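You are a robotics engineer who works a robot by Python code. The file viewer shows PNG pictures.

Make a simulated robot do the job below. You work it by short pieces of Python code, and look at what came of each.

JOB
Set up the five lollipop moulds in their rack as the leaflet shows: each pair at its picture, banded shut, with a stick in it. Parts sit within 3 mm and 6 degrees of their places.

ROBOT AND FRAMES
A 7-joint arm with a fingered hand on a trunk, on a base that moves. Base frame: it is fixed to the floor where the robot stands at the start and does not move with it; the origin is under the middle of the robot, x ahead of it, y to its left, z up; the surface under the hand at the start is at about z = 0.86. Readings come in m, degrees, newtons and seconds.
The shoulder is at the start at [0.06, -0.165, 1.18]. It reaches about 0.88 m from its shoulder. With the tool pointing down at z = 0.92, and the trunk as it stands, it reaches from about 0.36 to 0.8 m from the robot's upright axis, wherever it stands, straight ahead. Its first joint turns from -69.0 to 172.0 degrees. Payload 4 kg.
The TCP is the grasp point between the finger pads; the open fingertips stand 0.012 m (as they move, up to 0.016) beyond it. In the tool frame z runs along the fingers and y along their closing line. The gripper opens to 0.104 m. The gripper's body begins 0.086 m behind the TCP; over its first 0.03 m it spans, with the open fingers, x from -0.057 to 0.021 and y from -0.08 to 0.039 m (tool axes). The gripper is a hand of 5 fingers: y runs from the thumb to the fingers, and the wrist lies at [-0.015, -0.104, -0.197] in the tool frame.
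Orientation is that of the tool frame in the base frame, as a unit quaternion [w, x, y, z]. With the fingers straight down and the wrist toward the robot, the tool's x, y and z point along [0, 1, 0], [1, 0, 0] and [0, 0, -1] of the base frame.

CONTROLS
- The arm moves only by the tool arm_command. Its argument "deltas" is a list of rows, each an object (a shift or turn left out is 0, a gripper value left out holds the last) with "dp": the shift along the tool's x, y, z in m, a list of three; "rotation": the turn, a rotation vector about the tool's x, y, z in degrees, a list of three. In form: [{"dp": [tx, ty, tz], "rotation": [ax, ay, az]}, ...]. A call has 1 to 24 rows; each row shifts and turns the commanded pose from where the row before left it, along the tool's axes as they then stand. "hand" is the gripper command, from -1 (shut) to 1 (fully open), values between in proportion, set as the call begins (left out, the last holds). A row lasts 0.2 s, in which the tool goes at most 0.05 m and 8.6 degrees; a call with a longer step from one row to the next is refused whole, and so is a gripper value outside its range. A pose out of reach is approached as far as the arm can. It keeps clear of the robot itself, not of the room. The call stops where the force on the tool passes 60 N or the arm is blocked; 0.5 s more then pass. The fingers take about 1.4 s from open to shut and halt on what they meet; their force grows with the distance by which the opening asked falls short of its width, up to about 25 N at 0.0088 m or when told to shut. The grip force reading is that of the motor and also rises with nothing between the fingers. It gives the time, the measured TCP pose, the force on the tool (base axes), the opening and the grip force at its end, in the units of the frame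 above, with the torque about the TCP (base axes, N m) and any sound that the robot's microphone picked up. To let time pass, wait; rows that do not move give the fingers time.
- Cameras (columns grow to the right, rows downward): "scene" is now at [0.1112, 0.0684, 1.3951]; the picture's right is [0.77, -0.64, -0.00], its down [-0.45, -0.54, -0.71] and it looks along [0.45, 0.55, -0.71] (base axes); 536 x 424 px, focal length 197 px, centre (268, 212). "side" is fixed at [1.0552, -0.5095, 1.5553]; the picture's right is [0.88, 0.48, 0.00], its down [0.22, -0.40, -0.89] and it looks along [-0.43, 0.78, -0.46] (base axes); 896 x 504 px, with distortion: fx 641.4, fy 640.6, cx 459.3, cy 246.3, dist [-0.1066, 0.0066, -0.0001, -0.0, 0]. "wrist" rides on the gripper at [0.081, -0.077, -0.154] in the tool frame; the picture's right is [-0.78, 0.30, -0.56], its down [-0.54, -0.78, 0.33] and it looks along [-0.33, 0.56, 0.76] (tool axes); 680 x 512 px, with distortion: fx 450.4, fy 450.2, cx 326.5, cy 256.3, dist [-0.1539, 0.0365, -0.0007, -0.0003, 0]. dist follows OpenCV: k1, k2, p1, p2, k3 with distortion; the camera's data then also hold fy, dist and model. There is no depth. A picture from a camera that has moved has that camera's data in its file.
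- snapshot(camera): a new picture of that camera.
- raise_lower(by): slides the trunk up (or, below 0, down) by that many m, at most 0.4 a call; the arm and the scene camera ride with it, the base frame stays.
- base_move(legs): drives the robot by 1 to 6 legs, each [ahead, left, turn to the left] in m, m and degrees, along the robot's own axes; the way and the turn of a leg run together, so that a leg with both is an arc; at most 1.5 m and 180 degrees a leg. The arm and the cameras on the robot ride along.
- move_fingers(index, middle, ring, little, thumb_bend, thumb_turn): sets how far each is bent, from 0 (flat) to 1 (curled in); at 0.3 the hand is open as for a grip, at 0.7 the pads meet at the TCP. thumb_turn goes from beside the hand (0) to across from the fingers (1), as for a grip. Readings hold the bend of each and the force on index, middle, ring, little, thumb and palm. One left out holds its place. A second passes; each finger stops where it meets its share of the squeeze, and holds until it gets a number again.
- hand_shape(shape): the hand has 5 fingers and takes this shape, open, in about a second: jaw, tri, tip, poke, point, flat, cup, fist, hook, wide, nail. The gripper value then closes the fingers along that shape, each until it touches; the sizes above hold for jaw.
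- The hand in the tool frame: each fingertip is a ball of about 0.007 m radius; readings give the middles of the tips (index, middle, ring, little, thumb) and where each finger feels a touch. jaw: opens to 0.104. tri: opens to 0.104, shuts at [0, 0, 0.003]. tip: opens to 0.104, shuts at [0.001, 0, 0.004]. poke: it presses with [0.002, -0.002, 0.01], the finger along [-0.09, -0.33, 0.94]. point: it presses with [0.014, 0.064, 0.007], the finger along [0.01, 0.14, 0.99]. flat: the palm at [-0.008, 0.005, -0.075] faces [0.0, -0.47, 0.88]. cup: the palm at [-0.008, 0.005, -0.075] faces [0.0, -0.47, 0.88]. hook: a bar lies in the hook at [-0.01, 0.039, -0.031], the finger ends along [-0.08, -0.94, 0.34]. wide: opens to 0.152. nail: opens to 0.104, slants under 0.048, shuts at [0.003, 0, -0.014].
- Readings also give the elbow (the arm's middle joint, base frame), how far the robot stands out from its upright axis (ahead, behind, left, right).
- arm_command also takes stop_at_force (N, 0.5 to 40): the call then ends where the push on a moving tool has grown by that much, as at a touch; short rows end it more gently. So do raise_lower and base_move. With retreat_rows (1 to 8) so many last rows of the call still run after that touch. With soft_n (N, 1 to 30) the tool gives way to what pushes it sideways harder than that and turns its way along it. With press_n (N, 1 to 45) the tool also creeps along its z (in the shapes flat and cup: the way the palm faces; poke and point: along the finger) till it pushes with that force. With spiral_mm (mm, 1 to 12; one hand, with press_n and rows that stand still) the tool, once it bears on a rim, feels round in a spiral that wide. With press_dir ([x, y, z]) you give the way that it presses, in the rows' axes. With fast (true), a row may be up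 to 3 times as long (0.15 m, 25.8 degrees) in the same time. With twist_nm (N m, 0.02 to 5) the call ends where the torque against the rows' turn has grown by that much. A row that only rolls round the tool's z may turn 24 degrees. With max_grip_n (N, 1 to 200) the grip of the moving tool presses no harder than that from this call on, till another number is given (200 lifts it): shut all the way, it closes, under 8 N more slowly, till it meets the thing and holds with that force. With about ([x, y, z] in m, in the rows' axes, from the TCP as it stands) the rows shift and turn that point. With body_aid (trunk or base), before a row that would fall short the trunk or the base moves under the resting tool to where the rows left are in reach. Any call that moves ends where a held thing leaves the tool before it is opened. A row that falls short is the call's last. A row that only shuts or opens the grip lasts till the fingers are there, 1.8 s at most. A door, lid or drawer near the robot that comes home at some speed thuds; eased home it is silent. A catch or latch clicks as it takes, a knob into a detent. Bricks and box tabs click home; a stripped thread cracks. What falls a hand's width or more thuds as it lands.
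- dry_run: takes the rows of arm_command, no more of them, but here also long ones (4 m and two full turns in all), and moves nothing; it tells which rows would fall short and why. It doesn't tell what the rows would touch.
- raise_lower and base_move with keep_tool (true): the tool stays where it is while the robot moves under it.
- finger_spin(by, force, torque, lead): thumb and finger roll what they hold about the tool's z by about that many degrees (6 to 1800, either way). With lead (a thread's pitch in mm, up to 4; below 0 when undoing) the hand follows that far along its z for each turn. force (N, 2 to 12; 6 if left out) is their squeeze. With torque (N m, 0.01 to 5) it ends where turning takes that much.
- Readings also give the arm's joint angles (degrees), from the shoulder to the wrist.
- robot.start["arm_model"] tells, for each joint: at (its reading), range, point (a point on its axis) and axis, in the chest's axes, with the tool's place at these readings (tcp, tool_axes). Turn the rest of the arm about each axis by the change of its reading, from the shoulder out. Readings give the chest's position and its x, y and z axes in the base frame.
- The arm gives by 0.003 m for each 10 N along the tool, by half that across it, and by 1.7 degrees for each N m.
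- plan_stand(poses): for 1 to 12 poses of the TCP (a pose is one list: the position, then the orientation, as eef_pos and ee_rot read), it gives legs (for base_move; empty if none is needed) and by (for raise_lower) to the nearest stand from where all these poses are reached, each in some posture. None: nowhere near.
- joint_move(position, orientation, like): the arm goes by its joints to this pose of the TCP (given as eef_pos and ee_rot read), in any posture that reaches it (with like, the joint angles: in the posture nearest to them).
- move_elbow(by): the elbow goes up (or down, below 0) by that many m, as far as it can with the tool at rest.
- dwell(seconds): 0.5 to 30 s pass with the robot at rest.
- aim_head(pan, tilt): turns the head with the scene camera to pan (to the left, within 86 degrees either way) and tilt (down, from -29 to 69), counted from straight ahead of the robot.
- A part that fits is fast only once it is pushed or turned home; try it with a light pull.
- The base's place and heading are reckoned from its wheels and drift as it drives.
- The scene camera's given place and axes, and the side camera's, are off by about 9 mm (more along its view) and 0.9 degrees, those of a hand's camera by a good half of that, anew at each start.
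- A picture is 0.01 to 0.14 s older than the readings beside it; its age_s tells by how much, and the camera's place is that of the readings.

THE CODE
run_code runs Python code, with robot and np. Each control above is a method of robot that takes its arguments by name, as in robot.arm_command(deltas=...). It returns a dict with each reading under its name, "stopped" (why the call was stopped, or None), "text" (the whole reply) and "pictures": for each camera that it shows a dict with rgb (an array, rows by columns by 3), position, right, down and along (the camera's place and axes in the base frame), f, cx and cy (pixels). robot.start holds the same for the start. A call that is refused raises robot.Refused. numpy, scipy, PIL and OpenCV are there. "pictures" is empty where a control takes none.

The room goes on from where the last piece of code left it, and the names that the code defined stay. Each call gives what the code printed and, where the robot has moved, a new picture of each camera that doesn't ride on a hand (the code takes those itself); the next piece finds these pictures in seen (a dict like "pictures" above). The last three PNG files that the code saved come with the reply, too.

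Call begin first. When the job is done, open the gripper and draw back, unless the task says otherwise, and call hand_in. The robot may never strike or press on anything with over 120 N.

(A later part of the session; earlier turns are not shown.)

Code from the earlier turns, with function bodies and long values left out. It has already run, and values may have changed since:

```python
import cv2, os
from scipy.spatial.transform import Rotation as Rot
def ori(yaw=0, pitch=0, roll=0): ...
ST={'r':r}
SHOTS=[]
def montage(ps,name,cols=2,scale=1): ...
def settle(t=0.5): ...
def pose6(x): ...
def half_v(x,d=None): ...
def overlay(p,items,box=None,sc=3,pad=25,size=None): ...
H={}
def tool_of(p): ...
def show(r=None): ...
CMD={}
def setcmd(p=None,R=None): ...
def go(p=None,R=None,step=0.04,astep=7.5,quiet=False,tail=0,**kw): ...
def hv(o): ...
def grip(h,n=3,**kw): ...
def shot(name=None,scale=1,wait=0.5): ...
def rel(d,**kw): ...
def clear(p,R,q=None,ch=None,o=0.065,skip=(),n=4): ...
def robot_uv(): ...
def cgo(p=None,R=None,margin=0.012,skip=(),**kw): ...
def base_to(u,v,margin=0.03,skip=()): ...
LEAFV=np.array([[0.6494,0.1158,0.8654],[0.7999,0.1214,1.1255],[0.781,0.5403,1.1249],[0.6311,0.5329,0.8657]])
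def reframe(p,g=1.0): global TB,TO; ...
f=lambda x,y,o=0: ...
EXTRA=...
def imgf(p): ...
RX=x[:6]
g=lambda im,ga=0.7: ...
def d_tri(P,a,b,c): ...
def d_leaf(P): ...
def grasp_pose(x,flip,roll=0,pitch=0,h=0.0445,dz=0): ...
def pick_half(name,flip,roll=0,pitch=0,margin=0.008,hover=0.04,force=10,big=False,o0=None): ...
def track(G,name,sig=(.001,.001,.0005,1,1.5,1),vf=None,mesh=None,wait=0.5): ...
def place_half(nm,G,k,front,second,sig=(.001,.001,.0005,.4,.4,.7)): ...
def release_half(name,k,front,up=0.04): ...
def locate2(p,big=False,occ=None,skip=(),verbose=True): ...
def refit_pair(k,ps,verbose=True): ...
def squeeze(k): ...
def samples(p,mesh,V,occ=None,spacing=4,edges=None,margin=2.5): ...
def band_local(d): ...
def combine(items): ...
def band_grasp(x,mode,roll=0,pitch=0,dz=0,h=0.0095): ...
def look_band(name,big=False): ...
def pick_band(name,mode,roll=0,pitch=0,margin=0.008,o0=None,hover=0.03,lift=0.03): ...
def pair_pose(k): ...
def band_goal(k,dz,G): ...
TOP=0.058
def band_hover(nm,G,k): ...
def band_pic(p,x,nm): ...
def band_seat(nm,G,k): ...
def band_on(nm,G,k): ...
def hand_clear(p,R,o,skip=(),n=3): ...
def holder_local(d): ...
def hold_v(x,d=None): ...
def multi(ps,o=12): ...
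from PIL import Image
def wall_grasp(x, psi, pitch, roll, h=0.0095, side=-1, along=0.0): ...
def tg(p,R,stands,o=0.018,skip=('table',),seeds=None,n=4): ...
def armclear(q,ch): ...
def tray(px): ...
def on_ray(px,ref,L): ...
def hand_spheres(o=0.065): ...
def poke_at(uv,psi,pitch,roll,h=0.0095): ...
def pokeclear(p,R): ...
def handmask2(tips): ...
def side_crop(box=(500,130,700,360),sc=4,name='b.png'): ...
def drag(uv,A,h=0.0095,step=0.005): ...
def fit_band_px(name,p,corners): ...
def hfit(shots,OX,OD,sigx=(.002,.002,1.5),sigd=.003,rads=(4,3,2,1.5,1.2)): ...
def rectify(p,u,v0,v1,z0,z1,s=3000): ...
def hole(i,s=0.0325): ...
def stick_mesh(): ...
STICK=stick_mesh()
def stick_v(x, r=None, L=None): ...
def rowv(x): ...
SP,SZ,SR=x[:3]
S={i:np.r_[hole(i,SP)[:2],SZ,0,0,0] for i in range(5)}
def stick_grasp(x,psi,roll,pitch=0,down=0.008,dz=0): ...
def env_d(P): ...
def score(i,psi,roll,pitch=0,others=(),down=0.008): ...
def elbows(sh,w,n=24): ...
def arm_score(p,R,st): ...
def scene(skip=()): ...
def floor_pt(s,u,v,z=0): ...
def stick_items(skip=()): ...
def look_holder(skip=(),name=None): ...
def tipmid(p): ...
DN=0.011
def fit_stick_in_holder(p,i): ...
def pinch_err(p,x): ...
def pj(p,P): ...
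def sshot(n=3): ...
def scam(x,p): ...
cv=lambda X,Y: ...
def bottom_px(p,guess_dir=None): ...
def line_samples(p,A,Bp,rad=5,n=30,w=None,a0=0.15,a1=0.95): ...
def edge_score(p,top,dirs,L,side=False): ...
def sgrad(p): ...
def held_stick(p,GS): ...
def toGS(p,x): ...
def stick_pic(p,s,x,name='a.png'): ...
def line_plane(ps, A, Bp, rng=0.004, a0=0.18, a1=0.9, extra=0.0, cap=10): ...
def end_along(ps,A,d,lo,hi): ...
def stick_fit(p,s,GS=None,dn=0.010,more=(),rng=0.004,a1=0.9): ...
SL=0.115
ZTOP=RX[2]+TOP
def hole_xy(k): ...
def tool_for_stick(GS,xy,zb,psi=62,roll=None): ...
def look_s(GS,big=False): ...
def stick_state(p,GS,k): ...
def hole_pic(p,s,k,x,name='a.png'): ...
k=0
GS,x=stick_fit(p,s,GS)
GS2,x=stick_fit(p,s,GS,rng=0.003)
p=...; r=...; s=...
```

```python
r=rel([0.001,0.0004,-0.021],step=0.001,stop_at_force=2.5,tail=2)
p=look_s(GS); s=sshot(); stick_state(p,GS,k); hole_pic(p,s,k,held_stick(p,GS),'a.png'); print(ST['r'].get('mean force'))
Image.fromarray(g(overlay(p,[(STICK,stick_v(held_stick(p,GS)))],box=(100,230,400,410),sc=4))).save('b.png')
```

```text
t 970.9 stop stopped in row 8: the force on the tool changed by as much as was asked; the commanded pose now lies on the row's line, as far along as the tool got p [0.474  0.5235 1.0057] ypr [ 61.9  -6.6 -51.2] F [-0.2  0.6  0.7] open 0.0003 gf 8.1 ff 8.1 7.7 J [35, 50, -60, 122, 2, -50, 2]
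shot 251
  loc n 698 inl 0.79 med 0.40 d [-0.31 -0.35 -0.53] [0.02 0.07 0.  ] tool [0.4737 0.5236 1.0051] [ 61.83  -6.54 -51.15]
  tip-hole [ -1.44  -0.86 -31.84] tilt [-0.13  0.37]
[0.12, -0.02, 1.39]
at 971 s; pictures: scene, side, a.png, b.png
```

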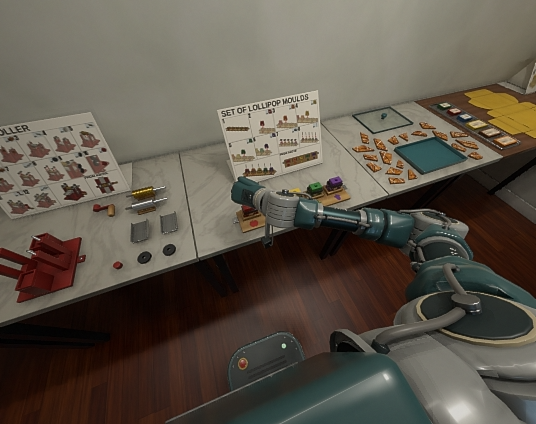

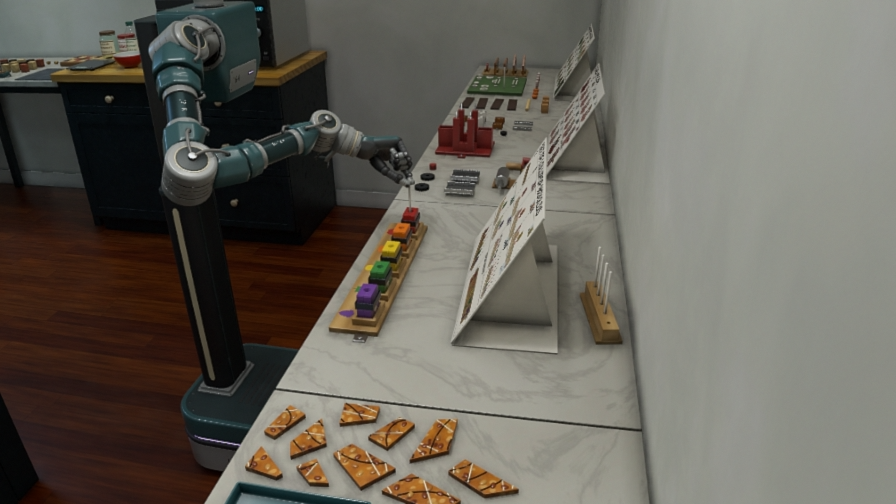

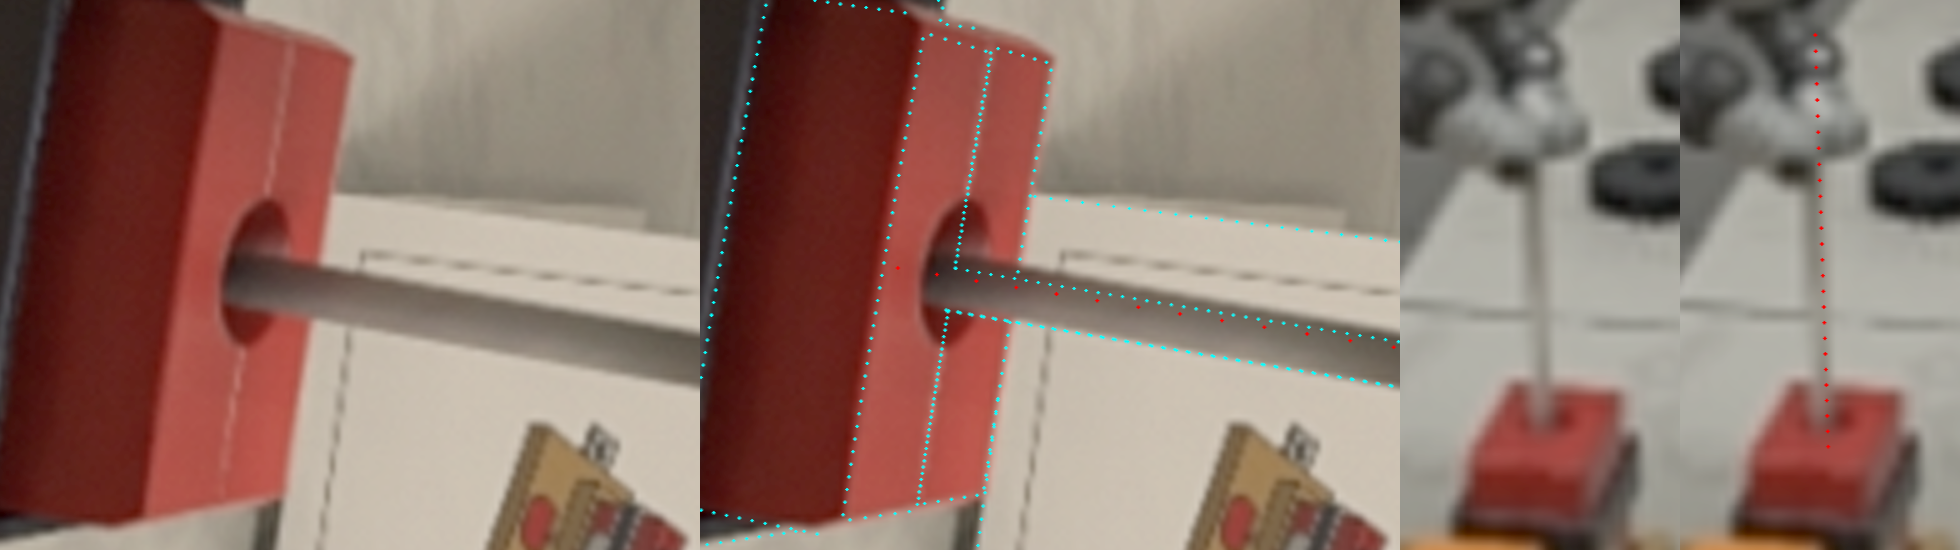

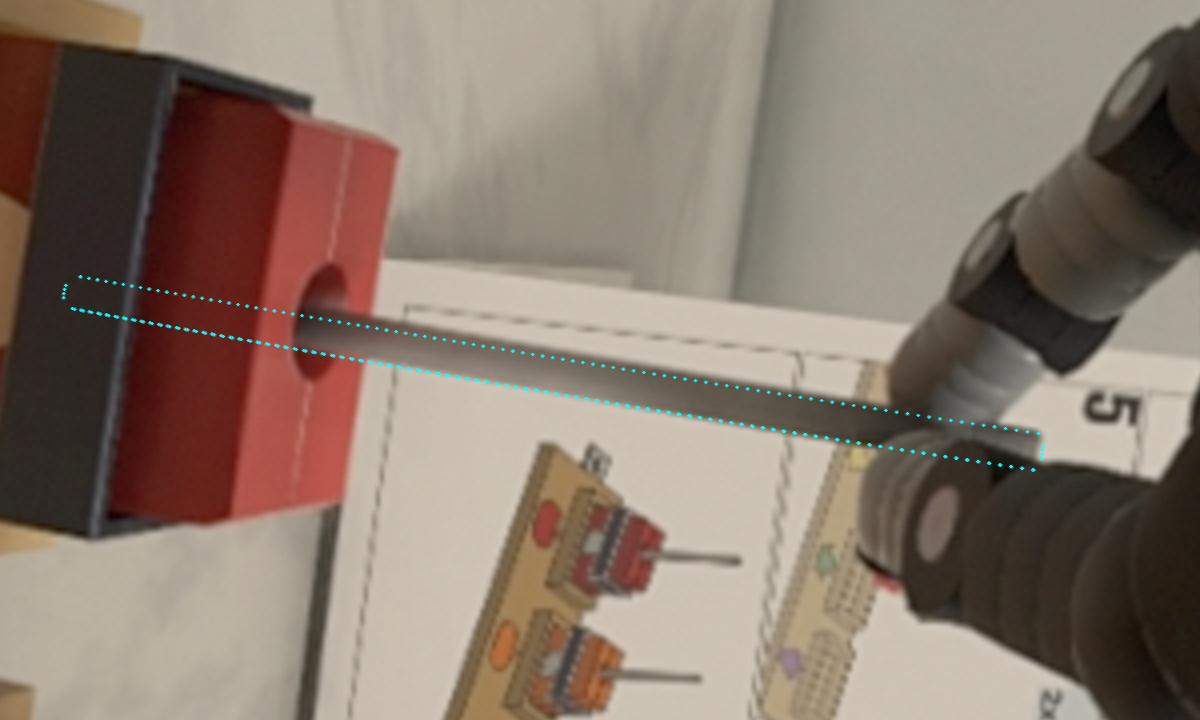

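```python
print({k_:v.round(3) for k_,v in H.items()}); print(half_v(np.zeros(6)).round(4)[:8])
def face_img(p,x,side,s=9000):
    t,R=pose6(x); xs=np.arange(-0.032,0.032,1/s); zs=np.arange(0.064,-0.004,-1/s); X_,Z_=np.meshgrid(xs,zs)
    P=np.stack([X_,np.full_like(X_,side*0.007),Z_],-1).reshape(-1,3)@R.T+t; q=pj(p,P).reshape(*X_.shape,2).astype(np.float32)
    im=g(cv2.remap(p['rgb'],q[...,0],q[...,1],cv2.INTER_CUBIC),0.6).copy()
    for z in (0,0.01,0.02,0.026,0.03,0.04,0.05,0.058):
        y=int((0.064-z)*s); cv2.line(im,(0,y),(40,y),(0,255,255),1); cv2.putText(im,'%d'%round(z*1000),(42,y+5),0,0.5,(0,255,255))
    return im
cands=[]
for p_ in SHOTS[:150]:
    if 'C' not in p_ or p_.get('cam')!='wrist': continue
    for n_,x_ in H.items():
        t,R=pose6(x_); c=t+R@np.array([0,0,0.029]); v=p_['C']-c; D=np.linalg.norm(v); cs=(v/D)@R[:,1]
        Q=(c-p_['C'])@p_['R']
        if Q[2]<0.05: continue
        q=pj(p_,c)[0]
        if 40<q[0]<330 and 40<q[1]<470: cands.append((abs(cs)/D,p_['id'],n_,int(np.sign(cs))))
cands.sort(reverse=True); seen_=set(); ims=[]
for sc,idn,n_,sg in cands:
    if (n_,sg) in seen_: continue
    seen_.add((n_,sg)); ims.append(face_img(SHOTS[idn],H[n_],sg,6000)); print(round(sc,2),idn,n_,sg)
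    if len(ims)==12: break
montage(ims,'a.png',cols=4)
```

```text
{'yel1': array([   0.581,    0.264,    0.86 , -128.558,    0.   ,    0.   ]), 'red1': array([   0.567,    0.174,    0.86 , -172.179,    0.   ,    0.   ]), 'yel2': array([   0.573,    0.548,    0.86 , -245.235,    0.   ,    0.   ]), 'grn1': array([   0.692,    0.613,    0.86 , -258.17 ,    0.   ,    0.   ]), 'pur1': array([ 0.568,  0.349,  0.86 , 54.663,  0.   ,  0.   ]), 'red2': array([   0.881,    0.058,    0.86 , -259.292,    0.   ,    0.   ]), 'or1': array([  0.437,  -0.002,   0.86 , -28.393,   0.   ,   0.   ]), 'or2': array([  0.775,  -0.006,   0.86 , 172.511,   0.   ,   0.   ]), 'pur2': array([ 0.936,  0.071,  0.86 , 65.   ,  0.   ,  0.   ]), 'grn2': array([   0.809,    0.605,    0.86 , -111.076,    0.   ,    0.   ])}
[[-0.0268 -0.0069  0.    ]
 [ 0.0268 -0.0069  0.    ]
 [ 0.0268  0.0069  0.    ]
 [-0.0268  0.0069  0.    ]
 [-0.0268 -0.0069  0.0295]
 [ 0.0268 -0.0069  0.0295]
 [ 0.0268  0.0069  0.0295]
 [-0.0268  0.0069  0.0295]]
5.67 130 red2 1
4.29 130 pur2 1
3.48 118 grn1 1
2.5 115 pur1 1
2.32 116 yel1 -1
2.14 56 yel2 1
2.05 63 or1 1
2.04 73 or2 -1
2.02 41 red1 -1
1.56 104 grn2 -1
1.45 49 or2 1
0.76 137 red1 1
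at 971 s; pictures: a.png
```

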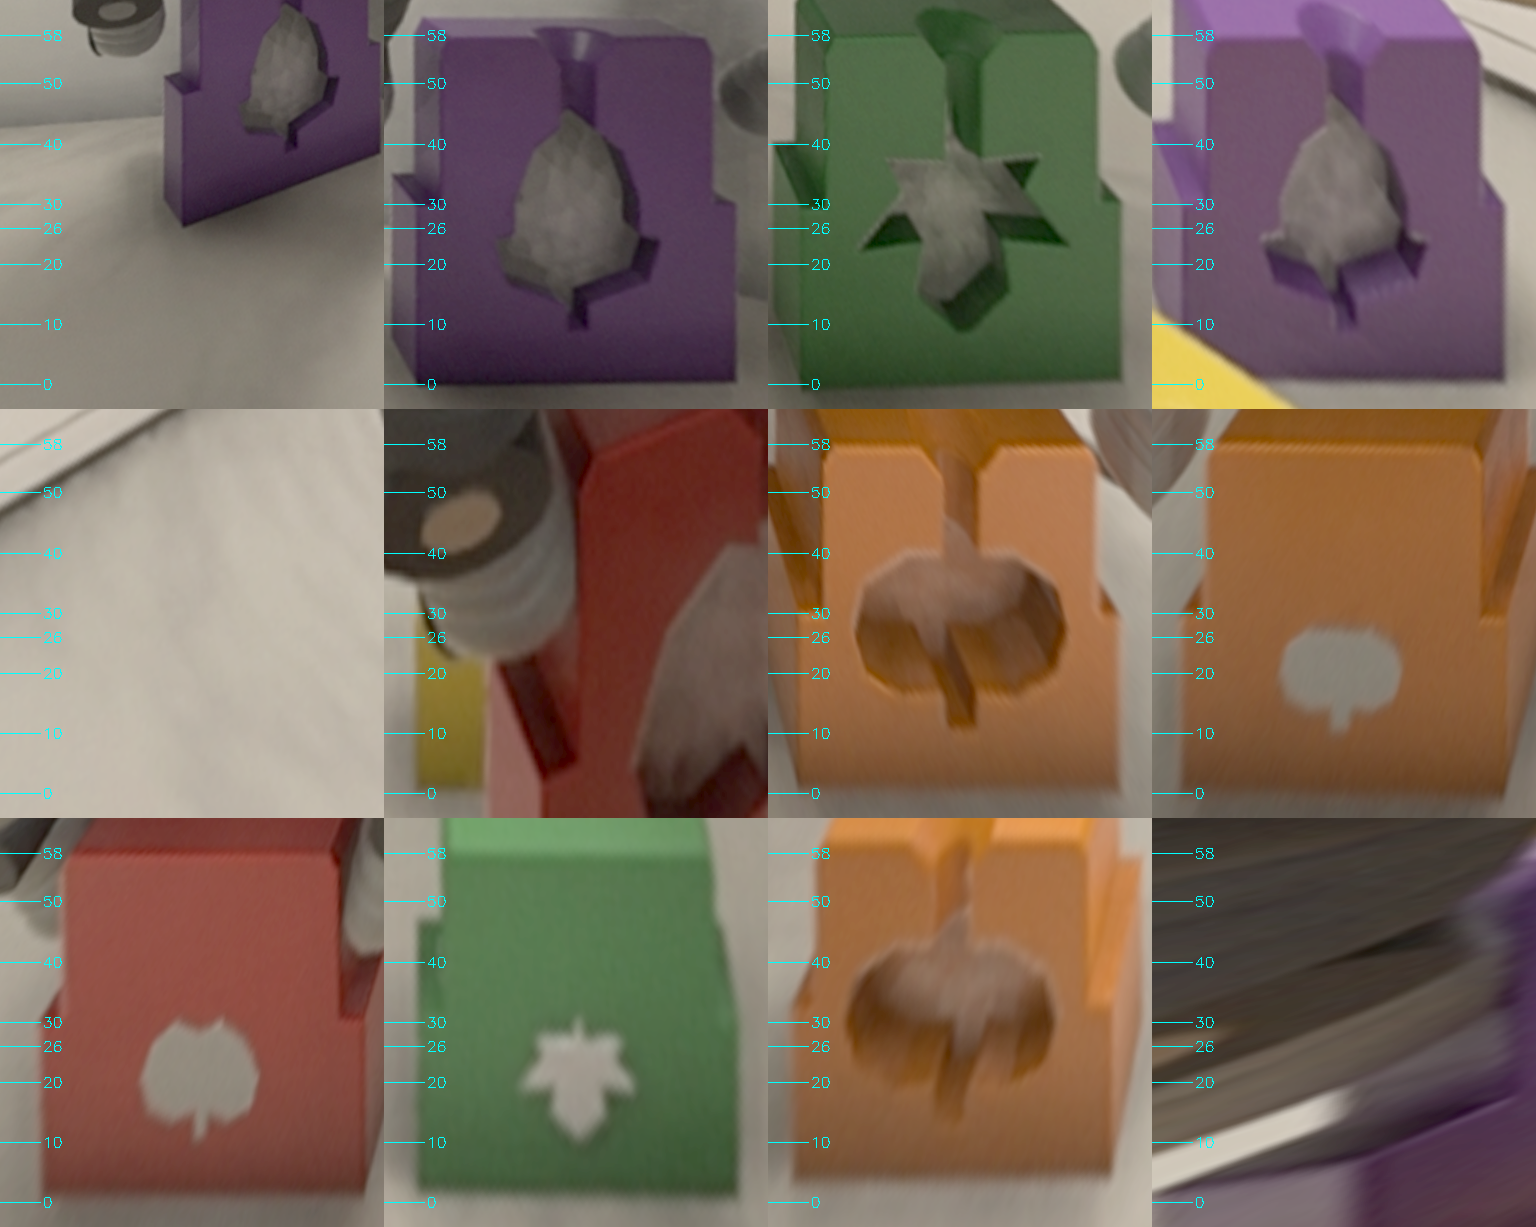

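```python
print(LEAFV.round(4))
def leaf_rect(p,a0,a1,b0,b1,s=8000):
    BR,BL=LEAFV[np.argsort(LEAFV[:,2])[:2]]; 
    if BR[1]>BL[1]: BR,BL=BL,BR
    T=LEAFV[np.argsort(LEAFV[:,2])[-2:]]; TL=T[np.argmax(T[:,1])]
    ex=(BR-BL)/np.linalg.norm(BR-BL); ey=(TL-BL)/np.linalg.norm(TL-BL)
    X_,Y_=np.meshgrid(np.arange(a0,a1,1/s),np.arange(b1,b0,-1/s)); P=BL+X_.reshape(-1,1)*ex+Y_.reshape(-1,1)*ey
    q=pj(p,P).reshape(*X_.shape,2).astype(np.float32); return cv2.remap(p['rgb'],q[...,0],q[...,1],cv2.INTER_CUBIC)
im=leaf_rect(SHOTS[247],0.02,0.12,0.02,0.10,14000) if 'C' in SHOTS[247] else None
Image.fromarray(g(im,0.8)).save('a.png')
```

```text
[[0.6494 0.1158 0.8654]
 [0.7999 0.1214 1.1255]
 [0.781  0.5403 1.1249]
 [0.6311 0.5329 0.8657]]
at 971 s; pictures: a.png
```

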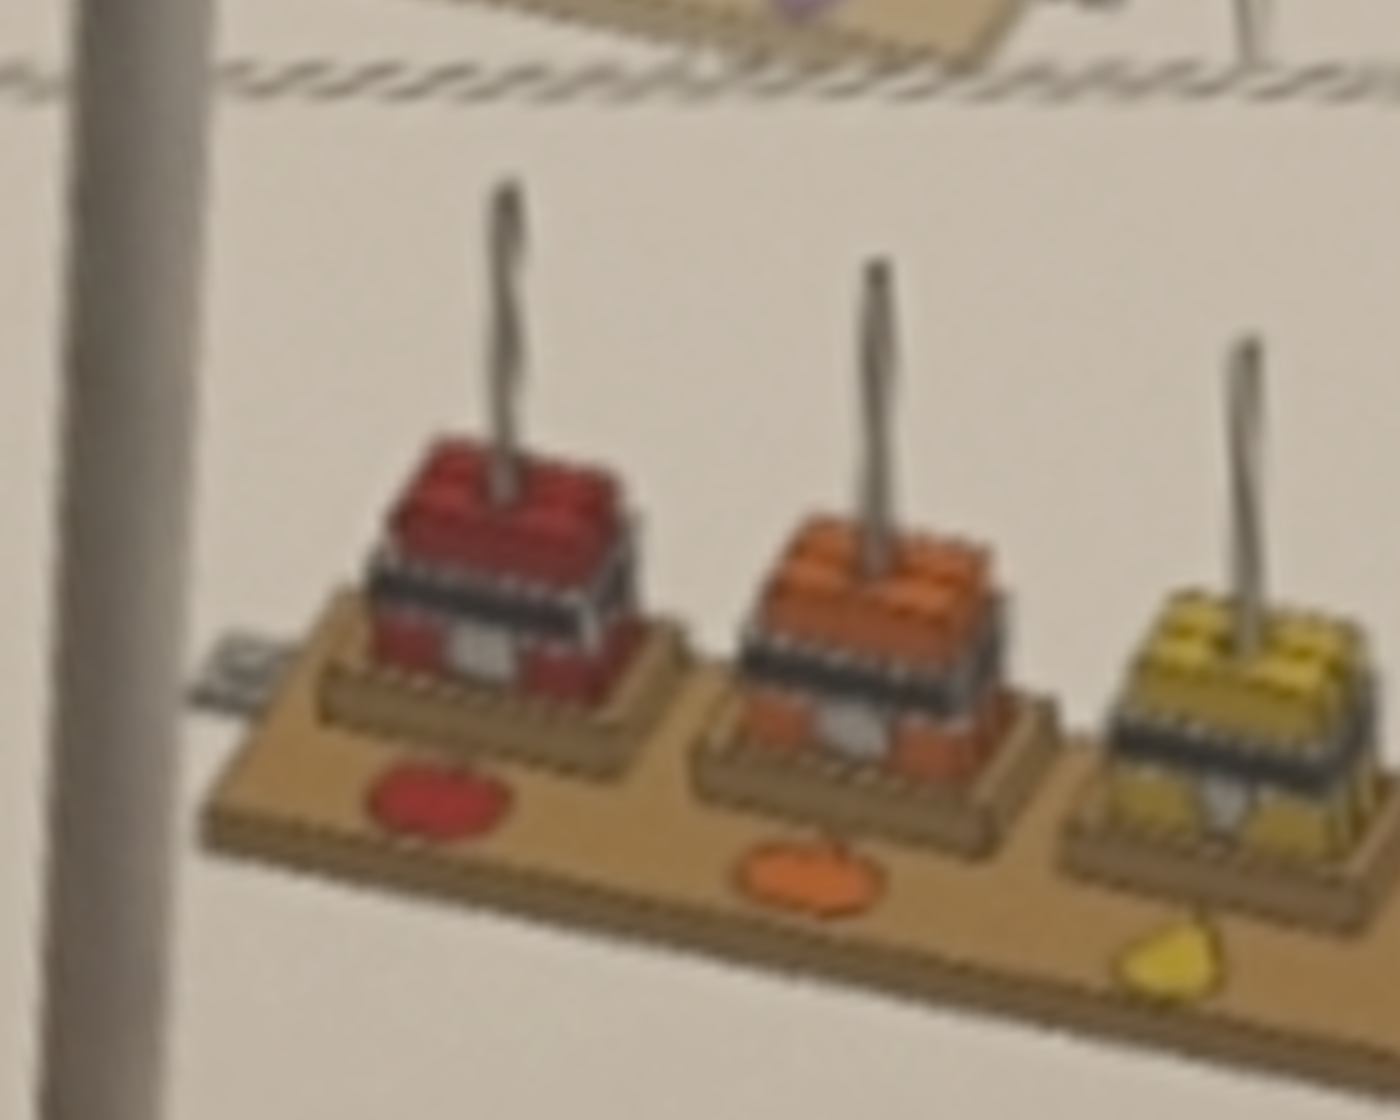

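```python
SPL={}
def stick_release(k,GS):
    grip(hv(0.008),n=2); grip(hv(0.02),n=2)
    rel([0,0,0.03],step=0.004,quiet=True)
    p=shot(); locate2(p); setcmd(*tool_of(p)); s=sshot()
    h=np.r_[hole_xy(k),ZTOP]; A=h+[0,0,0.083]
    nw,A2,B2,scw,ow=line_plane([p],A,h,0.008,a0=0.05,a1=0.95)
    ns,A3,B3,scs,os_=line_plane([s],A2,B2,0.008,a0=0.05,a1=0.95,extra=0.0004,cap=30)
    d=np.cross(nw,ns); d/=np.linalg.norm(d); d*=np.sign(d[2]); c=h-nw*((h-p['C'])@nw)
    sj,cor,e=end_along([p],c,d,0.075,0.092); top=c+d*(sj-cor)
    print('  stick',k,'lean u,v',np.degrees(np.arcsin(d[:2])).round(2),'stands out %.1f'%((sj-cor)*1000),'scores %.0f %.0f %.0f'%(scw,scs,e))
    x=np.r_[top,0,np.degrees(np.arctan2(d[0],d[2])),-np.degrees(np.arcsin(d[1]))]; SPL[k]=x
    EXTRA['p%d'%k]=(np.r_[h[:2],ZTOP,0,0,0],[0.006,0.006,0.043],0.043)
    it=[(STICK,stick_v(x,L=0.083))]; c=pj(s,h)[0].astype(int); bs=(c[0]-20,c[1]-58,c[0]+20,c[1]+14)
    Image.fromarray(np.hstack([g(overlay(p,it,box=(40,220,400,400),sc=3.2))[:576],g(overlay(s,[],box=bs,sc=8))[:576],g(overlay(s,it,box=bs,sc=8))[:576]])).save('b.png')
stick_release(k,GS)
```

```text
t 972.9 stop None p [0.474  0.5234 1.0053] ypr [ 61.8  -6.5 -51.2] F [-0.4  0.2  0.5] open 0.006 gf 0.0 ff 0.0 0.1 J [35, 50, -60, 121, 2, -50, 2]
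   tips [0.0016, 0.0112, 0.0039] [-0.0001, -0.0102, 0.0027]
t 973.9 stop None p [0.474  0.5234 1.0054] ypr [ 61.8  -6.5 -51.2] F [ 0.2 -0.1 -0. ] open 0.0166 gf 0.0 ff 0.0 0.0 J [35, 50, -60, 121, 2, -50, 2]
   tips [0.0001, 0.0172, 0.004] [0.0006, -0.0173, 0.003]
shot 252
  loc n 639 inl 0.71 med 0.47 d [ 0.3  -0.2   0.34] [-0.07  0.1   0.02] tool [0.4739 0.5237 1.0345] [ 61.82  -6.46 -51.16]
  stick 0 lean u,v [-0.73 -0.04] stands out 82.2 scores 25 46 99
at 976 s; pictures: scene, side, b.png
```

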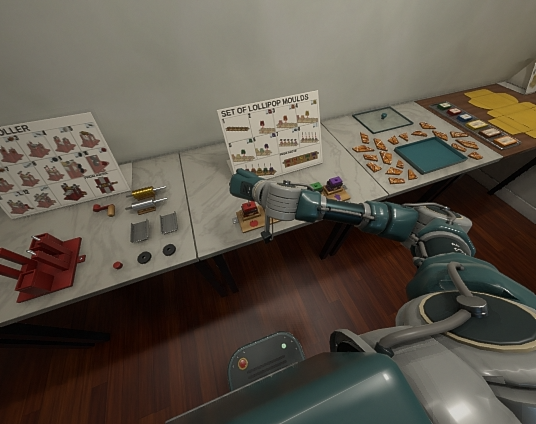

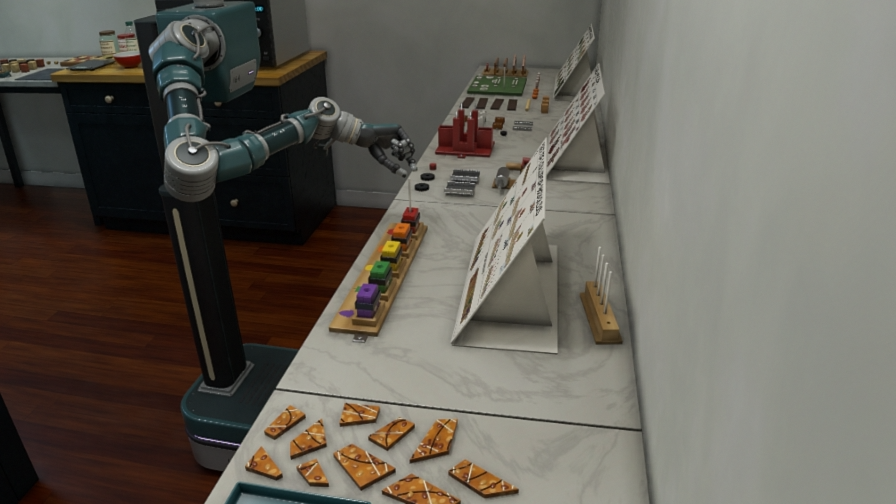

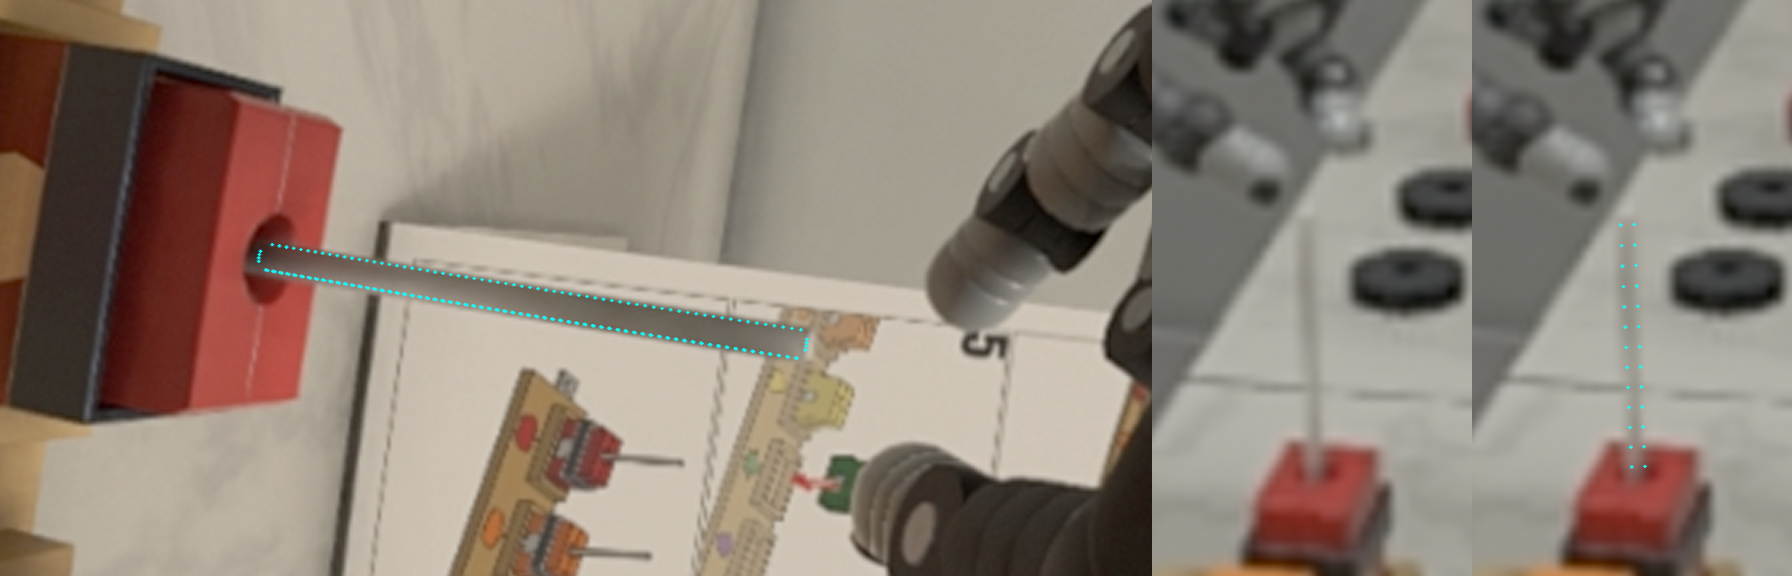

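```python
def to_holder(AS,stand_uv=(0.31,0.31)):
    cgo(CMD['p']*[1,1,0]+[0,0,1.10],ori(62,0,-50),step=0.02,margin=0.01)
    grip(hv(0.016),n=2)
    base_to(-0.06,stand_uv[1])
    cgo([0.45,0.11,1.10],ori(85,0,-50),step=0.03,astep=5,margin=0.03)
    cgo([0.49,0.03,1.05],ori(125,0,-50),step=0.03,astep=5,margin=0.03)
    p=shot(); locate2(p,big=True); reframe(p); print(robot_uv())
    if abs(robot_uv()[1]-stand_uv[1])>0.02: raise RuntimeError('base off')
    base_to(*stand_uv)
    p=shot(); locate2(p,big=True); reframe(p); print(robot_uv())
def hover_stick(i,AS,m=0.015):
    R=ori(AS[0],0,AS[1])
    cgo([0.905,0.11,1.02],R,step=0.02,astep=3,margin=m,stop_at_force=4)
    pp,_=stick_grasp(S[i],*AS,dz=0.026)
    r=cgo(pp,R,step=0.008,margin=0.008,stop_at_force=3,skip=('s%d'%i,))
    if r['stopped']: raise RuntimeError('touch')
    p=look_holder(name='a.png'); print((tipmid(p)-S[i][:3])*1000)
    print(clear(CMD['p'],CMD['R'],np.array(ST['r']['joint angles']),None,0.016,('s%d'%i,)))
    return p
def take_stick(i,AS):
    r=go(*stick_grasp(S[i],*AS,down=DN),step=0.004,stop_at_force=3,tail=1)
    if r['stopped']: raise RuntimeError('touch')
    for it in range(3):
        p=look_holder(); x=fit_stick_in_holder(p,i); e=pinch_err(p,x)
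        if np.linalg.norm(e[:2])<0.0011: break
        rel([-e[0],-e[1],0],step=0.001,quiet=True,stop_at_force=3)
    pa=p
    r=grip(-1,n=5,max_grip_n=8)
    p0=shot()
    r=rel([0,0,0.012],step=0.002,stop_at_force=3,tail=1)
    if r['stopped']: raise RuntimeError('touch')
    r=rel([0,0,0.022],step=0.004,stop_at_force=3,tail=1)
    p=look_holder(skip=(i,))
    montage([g(overlay(q,[],box=(40,150,460,450),sc=1.5)) for q in (pa,p0,p)],'a.png',cols=3)
i=1; AS=(130,-52)
to_holder(AS); p=hover_stick(i,AS)
```

```text
clear ((0.03, 'p0', 'ttip'), np.float64(0.33))
t 977.4 stop None p [0.474  0.5237 1.1004] ypr [ 62.2  -0.  -50. ] F [-0.6 -0.1 -0.1] open 0.0166 gf 0.1 ff 0.0 0.1 J [51, 49, -58, 128, 23, -67, -8]
t 978.0 stop None p [0.4734 0.5238 1.0994] ypr [ 62.1   0.  -50.2] F [0.1 0.2 0.1] open 0.0135 gf 0.1 ff 0.0 0.0 J [51, 49, -58, 128, 23, -67, -8]
   tips [0.0006, 0.0149, 0.0037] [0.0, -0.0155, 0.0035]
  base clear (0.074, 'p0', 'itip')
t 981.8 stop None p [0.4989 0.1989 1.0998] ypr [ 62.3   0.1 -50.1] F [-0.   0.2 -0.3] open 0.0135 gf 0.1 ff 0.0 0.0 J [51, 49, -58, 128, 23, -68, -8]
  robot [-0.0552  0.3094 -0.5735]
  clear ((0.159, 'pur1', 'itip'), np.float64(0.5))
t 983.6 stop None p [0.4501 0.1105 1.101 ] ypr [ 85.1   0.  -50.2] F [-0.4  0.4  0.4] open 0.0134 gf 0.1 ff 0.1 0.1 J [50, 81, -61, 128, 67, -27, -50]
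  clear ((0.14, 'pur1', 'itip'), np.float64(0.75))
t 986.4 stop None p [0.4914 0.0317 1.052 ] ypr [125.1  -0.2 -50.2] F [0.2 0.9 0.5] open 0.0134 gf 0.1 ff 0.0 0.0 J [51, 68, -57, 83, 136, -70, -147]
shot 253
  loc n 641 inl 0.81 med 0.32 d [ 0.35  5.56 -0.43] [0.03 0.03 0.2 ] tool [0.492  0.0379 1.0508] [125.32  -0.31 -50.15]
(np.float64(-0.05583244311085184), np.float64(0.31311238228825883), np.float64(-0.3752264345799823))
  base clear (0.05, 'leaf', 'cpip')
t 990.9 stop None p [0.8617 0.0347 1.0511] ypr [125.2  -0.2 -50.2] F [-0.2  0.2  0.2] open 0.0134 gf 0.2 ff 0.0 0.1 J [51, 69, -57, 83, 136, -70, -147]
  robot [ 0.3161  0.3122 -0.4752]
shot 254
  loc n 275 inl 0.97 med 0.15 d [-3.61 -2.17 -0.82] [-0.02  0.07  0.1 ] tool [0.858  0.0332 1.0507] [125.31  -0.31 -50.11]
(np.float64(0.3121185594961743), np.float64(0.30900966721230105), np.float64(-0.37550485246189425))
  clear ((0.046, 'leaf', 'cmcp'), np.float64(0.75))
t 996.3 stop None p [0.9058 0.1086 1.02  ] ypr [130.1   0.1 -52.1] F [-0.1 -0.1  0. ] open 0.0134 gf 0.1 ff 0.1 0.0 J [53, 55, -57, 75, 130, -69, -148]
  clear ((0.016, 's2', 'itip'), np.float64(1.0))
t 1001.3 stop None p [0.9209 0.2173 1.0054] ypr [130.1   0.1 -52.1] F [-0.1 -0.1  0.1] open 0.0134 gf 0.0 ff 0.0 0.1 J [55, 45, -63, 78, 124, -58, -140]
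shot 255
  holder n 769 inl 0.83 med 0.20 d [-1.08 -2.05 -1.15] [-0.07 -0.25 -0.06] sd [0.1  0.22 0.21] tool [0.9196 0.2167 1.0043]
[-1.9867 -2.6609 18.8819]
[(0.02, 's2', 'itip'), (0.031, 'wall', 'ttip'), (0.04, 'leaf', 'imcp'), (0.047, 's3', 'itip')]
at 1002 s; pictures: scene, side, a.png
```

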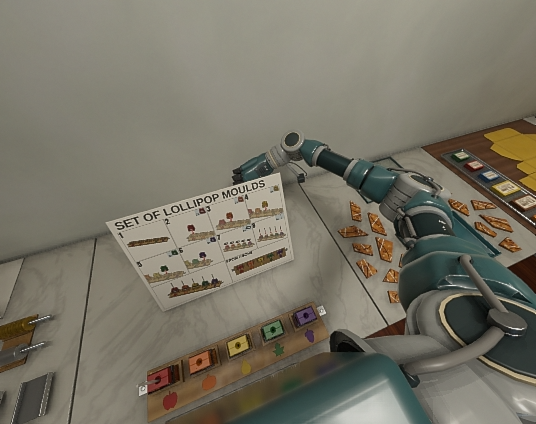

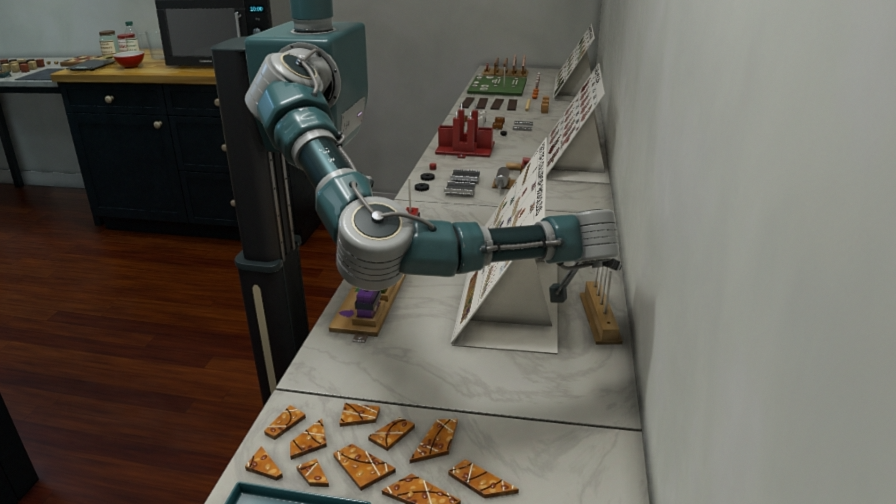

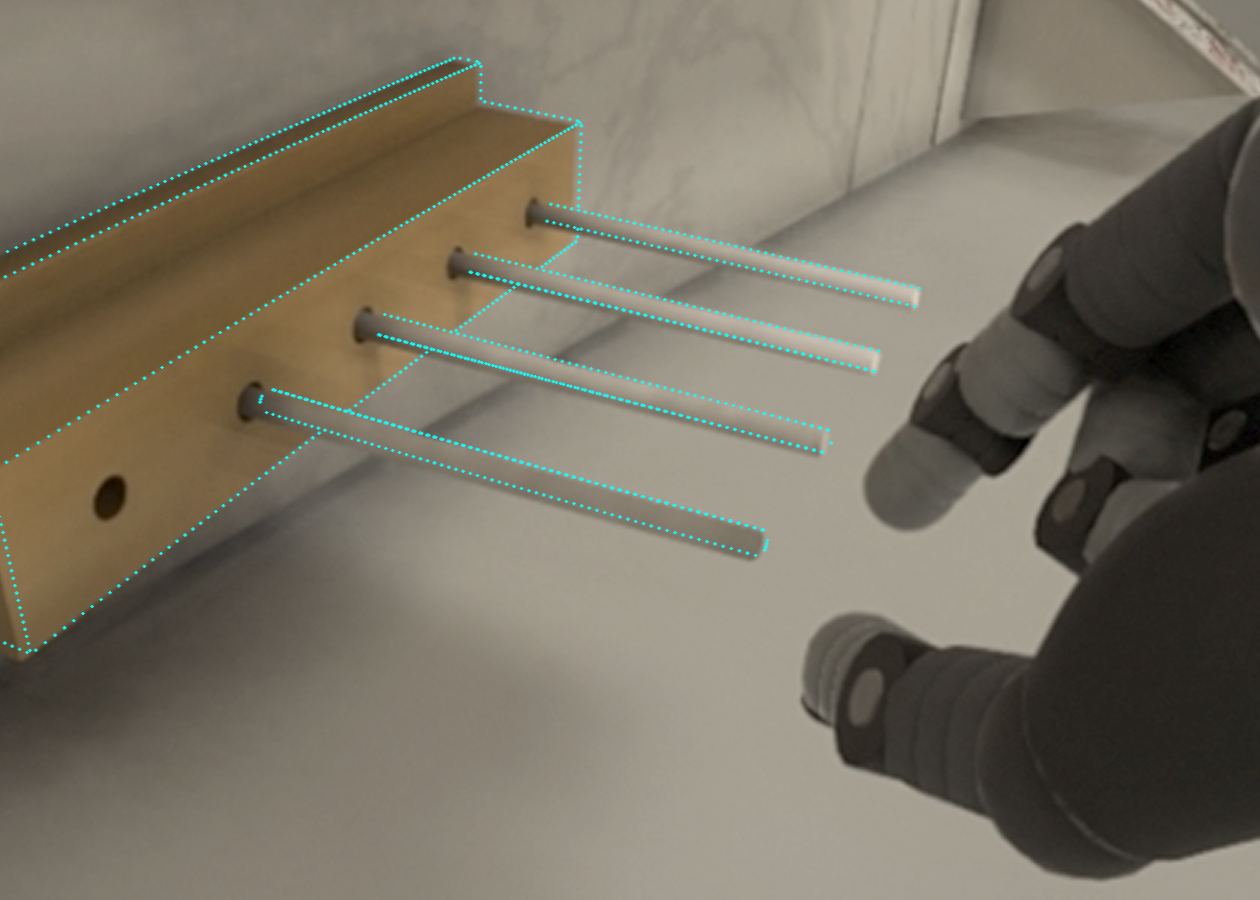

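```python
take_stick(i,AS)
```

```text
t 1003.9 stop None p [0.9228 0.2213 0.9728] ypr [130.3  -0.5 -51.9] F [-0.2 -0.3  0.1] open 0.0134 gf 0.1 ff 0.0 0.0 J [53, 42, -62, 75, 124, -59, -143]
shot 256
  holder n 768 inl 0.76 med 0.13 d [-1.86 -0.88  0.7 ] [ 0.18 -0.16  0.06] sd [0.08 0.15 0.14] tool [0.921  0.2206 0.9744]
  stick n 131 inl 0.94 d [-0.82  0.43 -0.  ] [-0.02 -0.01]
  pinch: along closing 0.39  along finger 0.63  z -11.06
t 1006.3 stop None p [0.9227 0.2211 0.9726] ypr [130.3  -0.5 -51.9] F [-0.1  0.1 -0. ] open 0.0011 gf 8.1 ff 7.4 6.9 J [53, 42, -62, 75, 124, -59, -143]
   tips [0.0023, 0.0043, 0.0041] [-0.0001, -0.0086, 0.003]
shot 257
t 1008.9 stop None p [0.9226 0.2217 0.9866] ypr [130.3  -0.5 -51.9] F [ 1.   0.3 -0.2] open 0.0002 gf 7.3 ff 7.3 7.0 J [54, 44, -64, 76, 125, -58, -142]
t 1010.8 stop None p [0.9247 0.2206 1.0092] ypr [130.3  -0.4 -51.9] F [0.7 0.2 0.7] open 0.0002 gf 3.6 ff 3.4 3.4 J [56, 44, -63, 78, 124, -59, -139]
shot 258
  holder n 686 inl 0.87 med 0.11 d [-1.69 -2.33 -0.65] [-0.01 -0.22 -0.13] sd [0.1  0.24 0.21] tool [0.9223 0.2185 1.0084]
at 1011 s; pictures: scene, side, a.png
```

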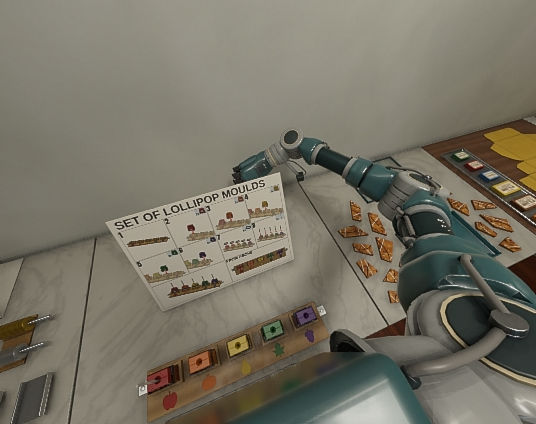

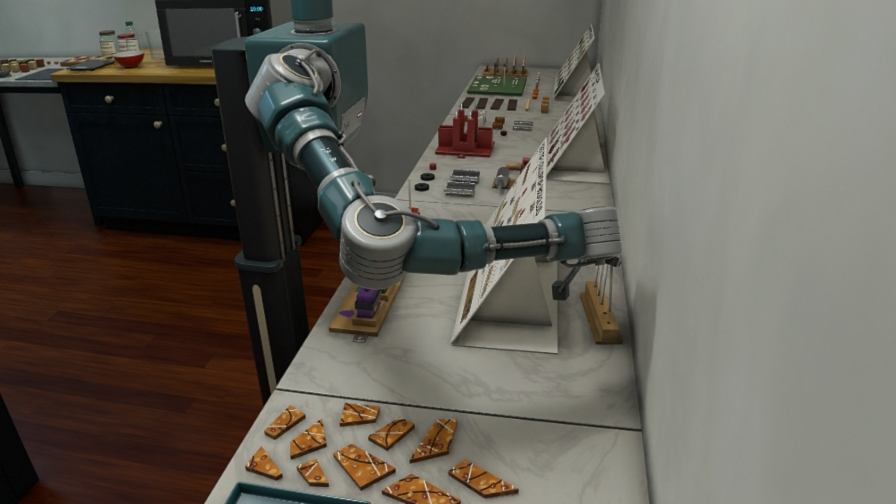

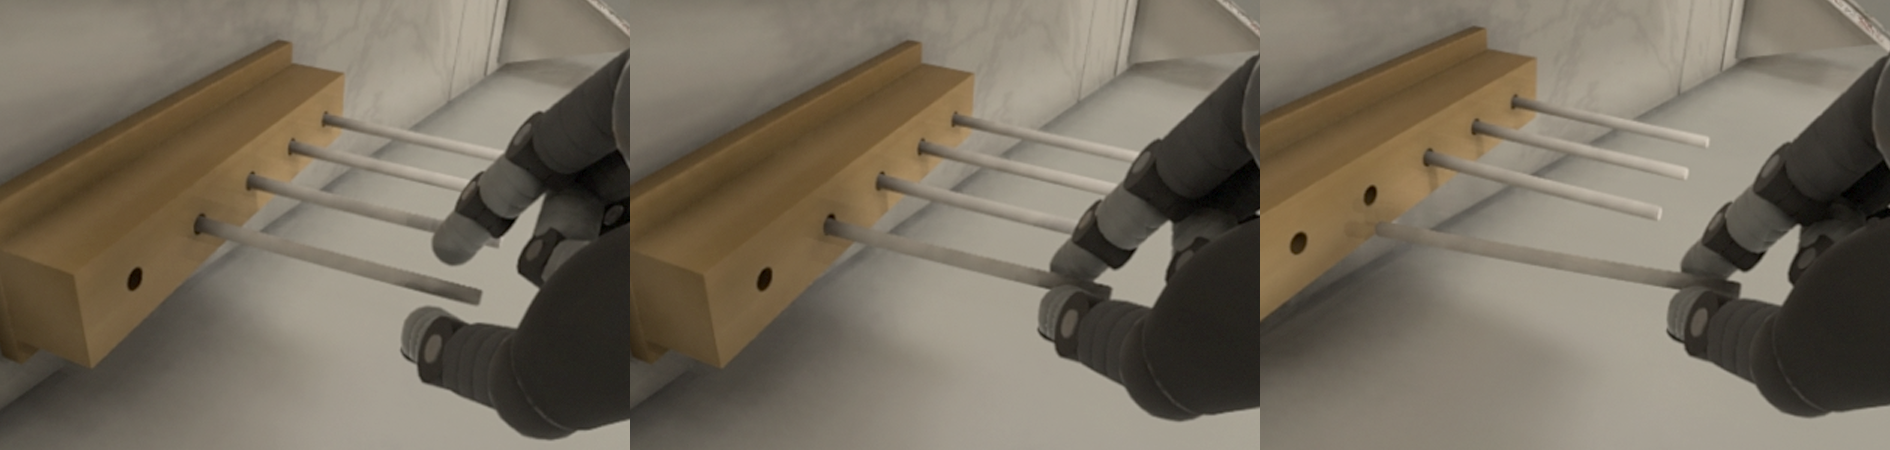

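```python
pa=shot(wait=0); settle(2.0); show(); pb=shot(wait=0); print(ST['r']['fingertips'],ST['r']['bend'],ST['r']['text'])
montage([g(overlay(q,[],box=(90,270,400,390),sc=4.5)) for q in (pa,pb)],'a.png',cols=1)
```

```text
shot 259
t 1013.3 stop None p [0.9246 0.2208 1.009 ] ypr [130.3  -0.4 -51.9] F [0.1 0.2 0. ] open 0.0002 gf 3.6 ff 3.4 3.4 J [56, 44, -63, 78, 124, -59, -139]
shot 260
[[0.0004, 0.0059, 0.0046], [-0.0084, -0.0024, -0.0543], [-0.0253, -0.0054, -0.0617], [-0.0365, -0.0076, -0.0679], [-0.0001, -0.0086, 0.003]] [0.67, 0.98, 1.0, 1.0, 0.69, 1.0] time_s: 1013.3
eef_pos: [0.8021, 0.5244, 1.009]
ee_rot: [0.378, -0.445, 0.781, 0.22]
ft_force: [-1.0, 0.4, -0.6]
mean force: [0.03, 0.19, 0.03]
torque: [0.0, -0.03, 0.02]
opening: 0.0002
grasp_force: 3.6
shape: tip
bend: [0.67, 0.98, 1.0, 1.0, 0.69, 1.0]
finger forces: [3.4, 0.1, 0.0, 0.0, 3.4, 0.0]
fingertips: [[0.0004, 0.0059, 0.0046], [-0.0084, -0.0024, -0.0543], [-0.0253, -0.0054, -0.0617], [-0.0365, -0.0076, -0.0679], [-0.0001, -0.0086, 0.003]]
touch: [[0.0018, 0.0005, 0.0028], -, -, -, [0.0025, -0.0032, 0.0015]]
joint angles: [56.1, 44.5, -63.0, 77.9, 124.0, -59.0, -139.3]
elbow: [0.5845, 0.123, 1.1691]
trunk travel left (down, up): [-0.8, 0.11]
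robot x, y, heading: [0.1947, 0.4054, 18.9]
stands out: [0.632, 0.24, 0.24, 0.47]
chest position: [0.2, 0.4012, 1.3039]
chest axes: [[0.9455, 0.3256, -0.0028], [-0.3256, 0.9455, 0.0028], [0.0035, -0.0018, 1.0]]
head pan, tilt: [-19.9, 54.9]
at 1013 s; pictures: scene, side, a.png
```

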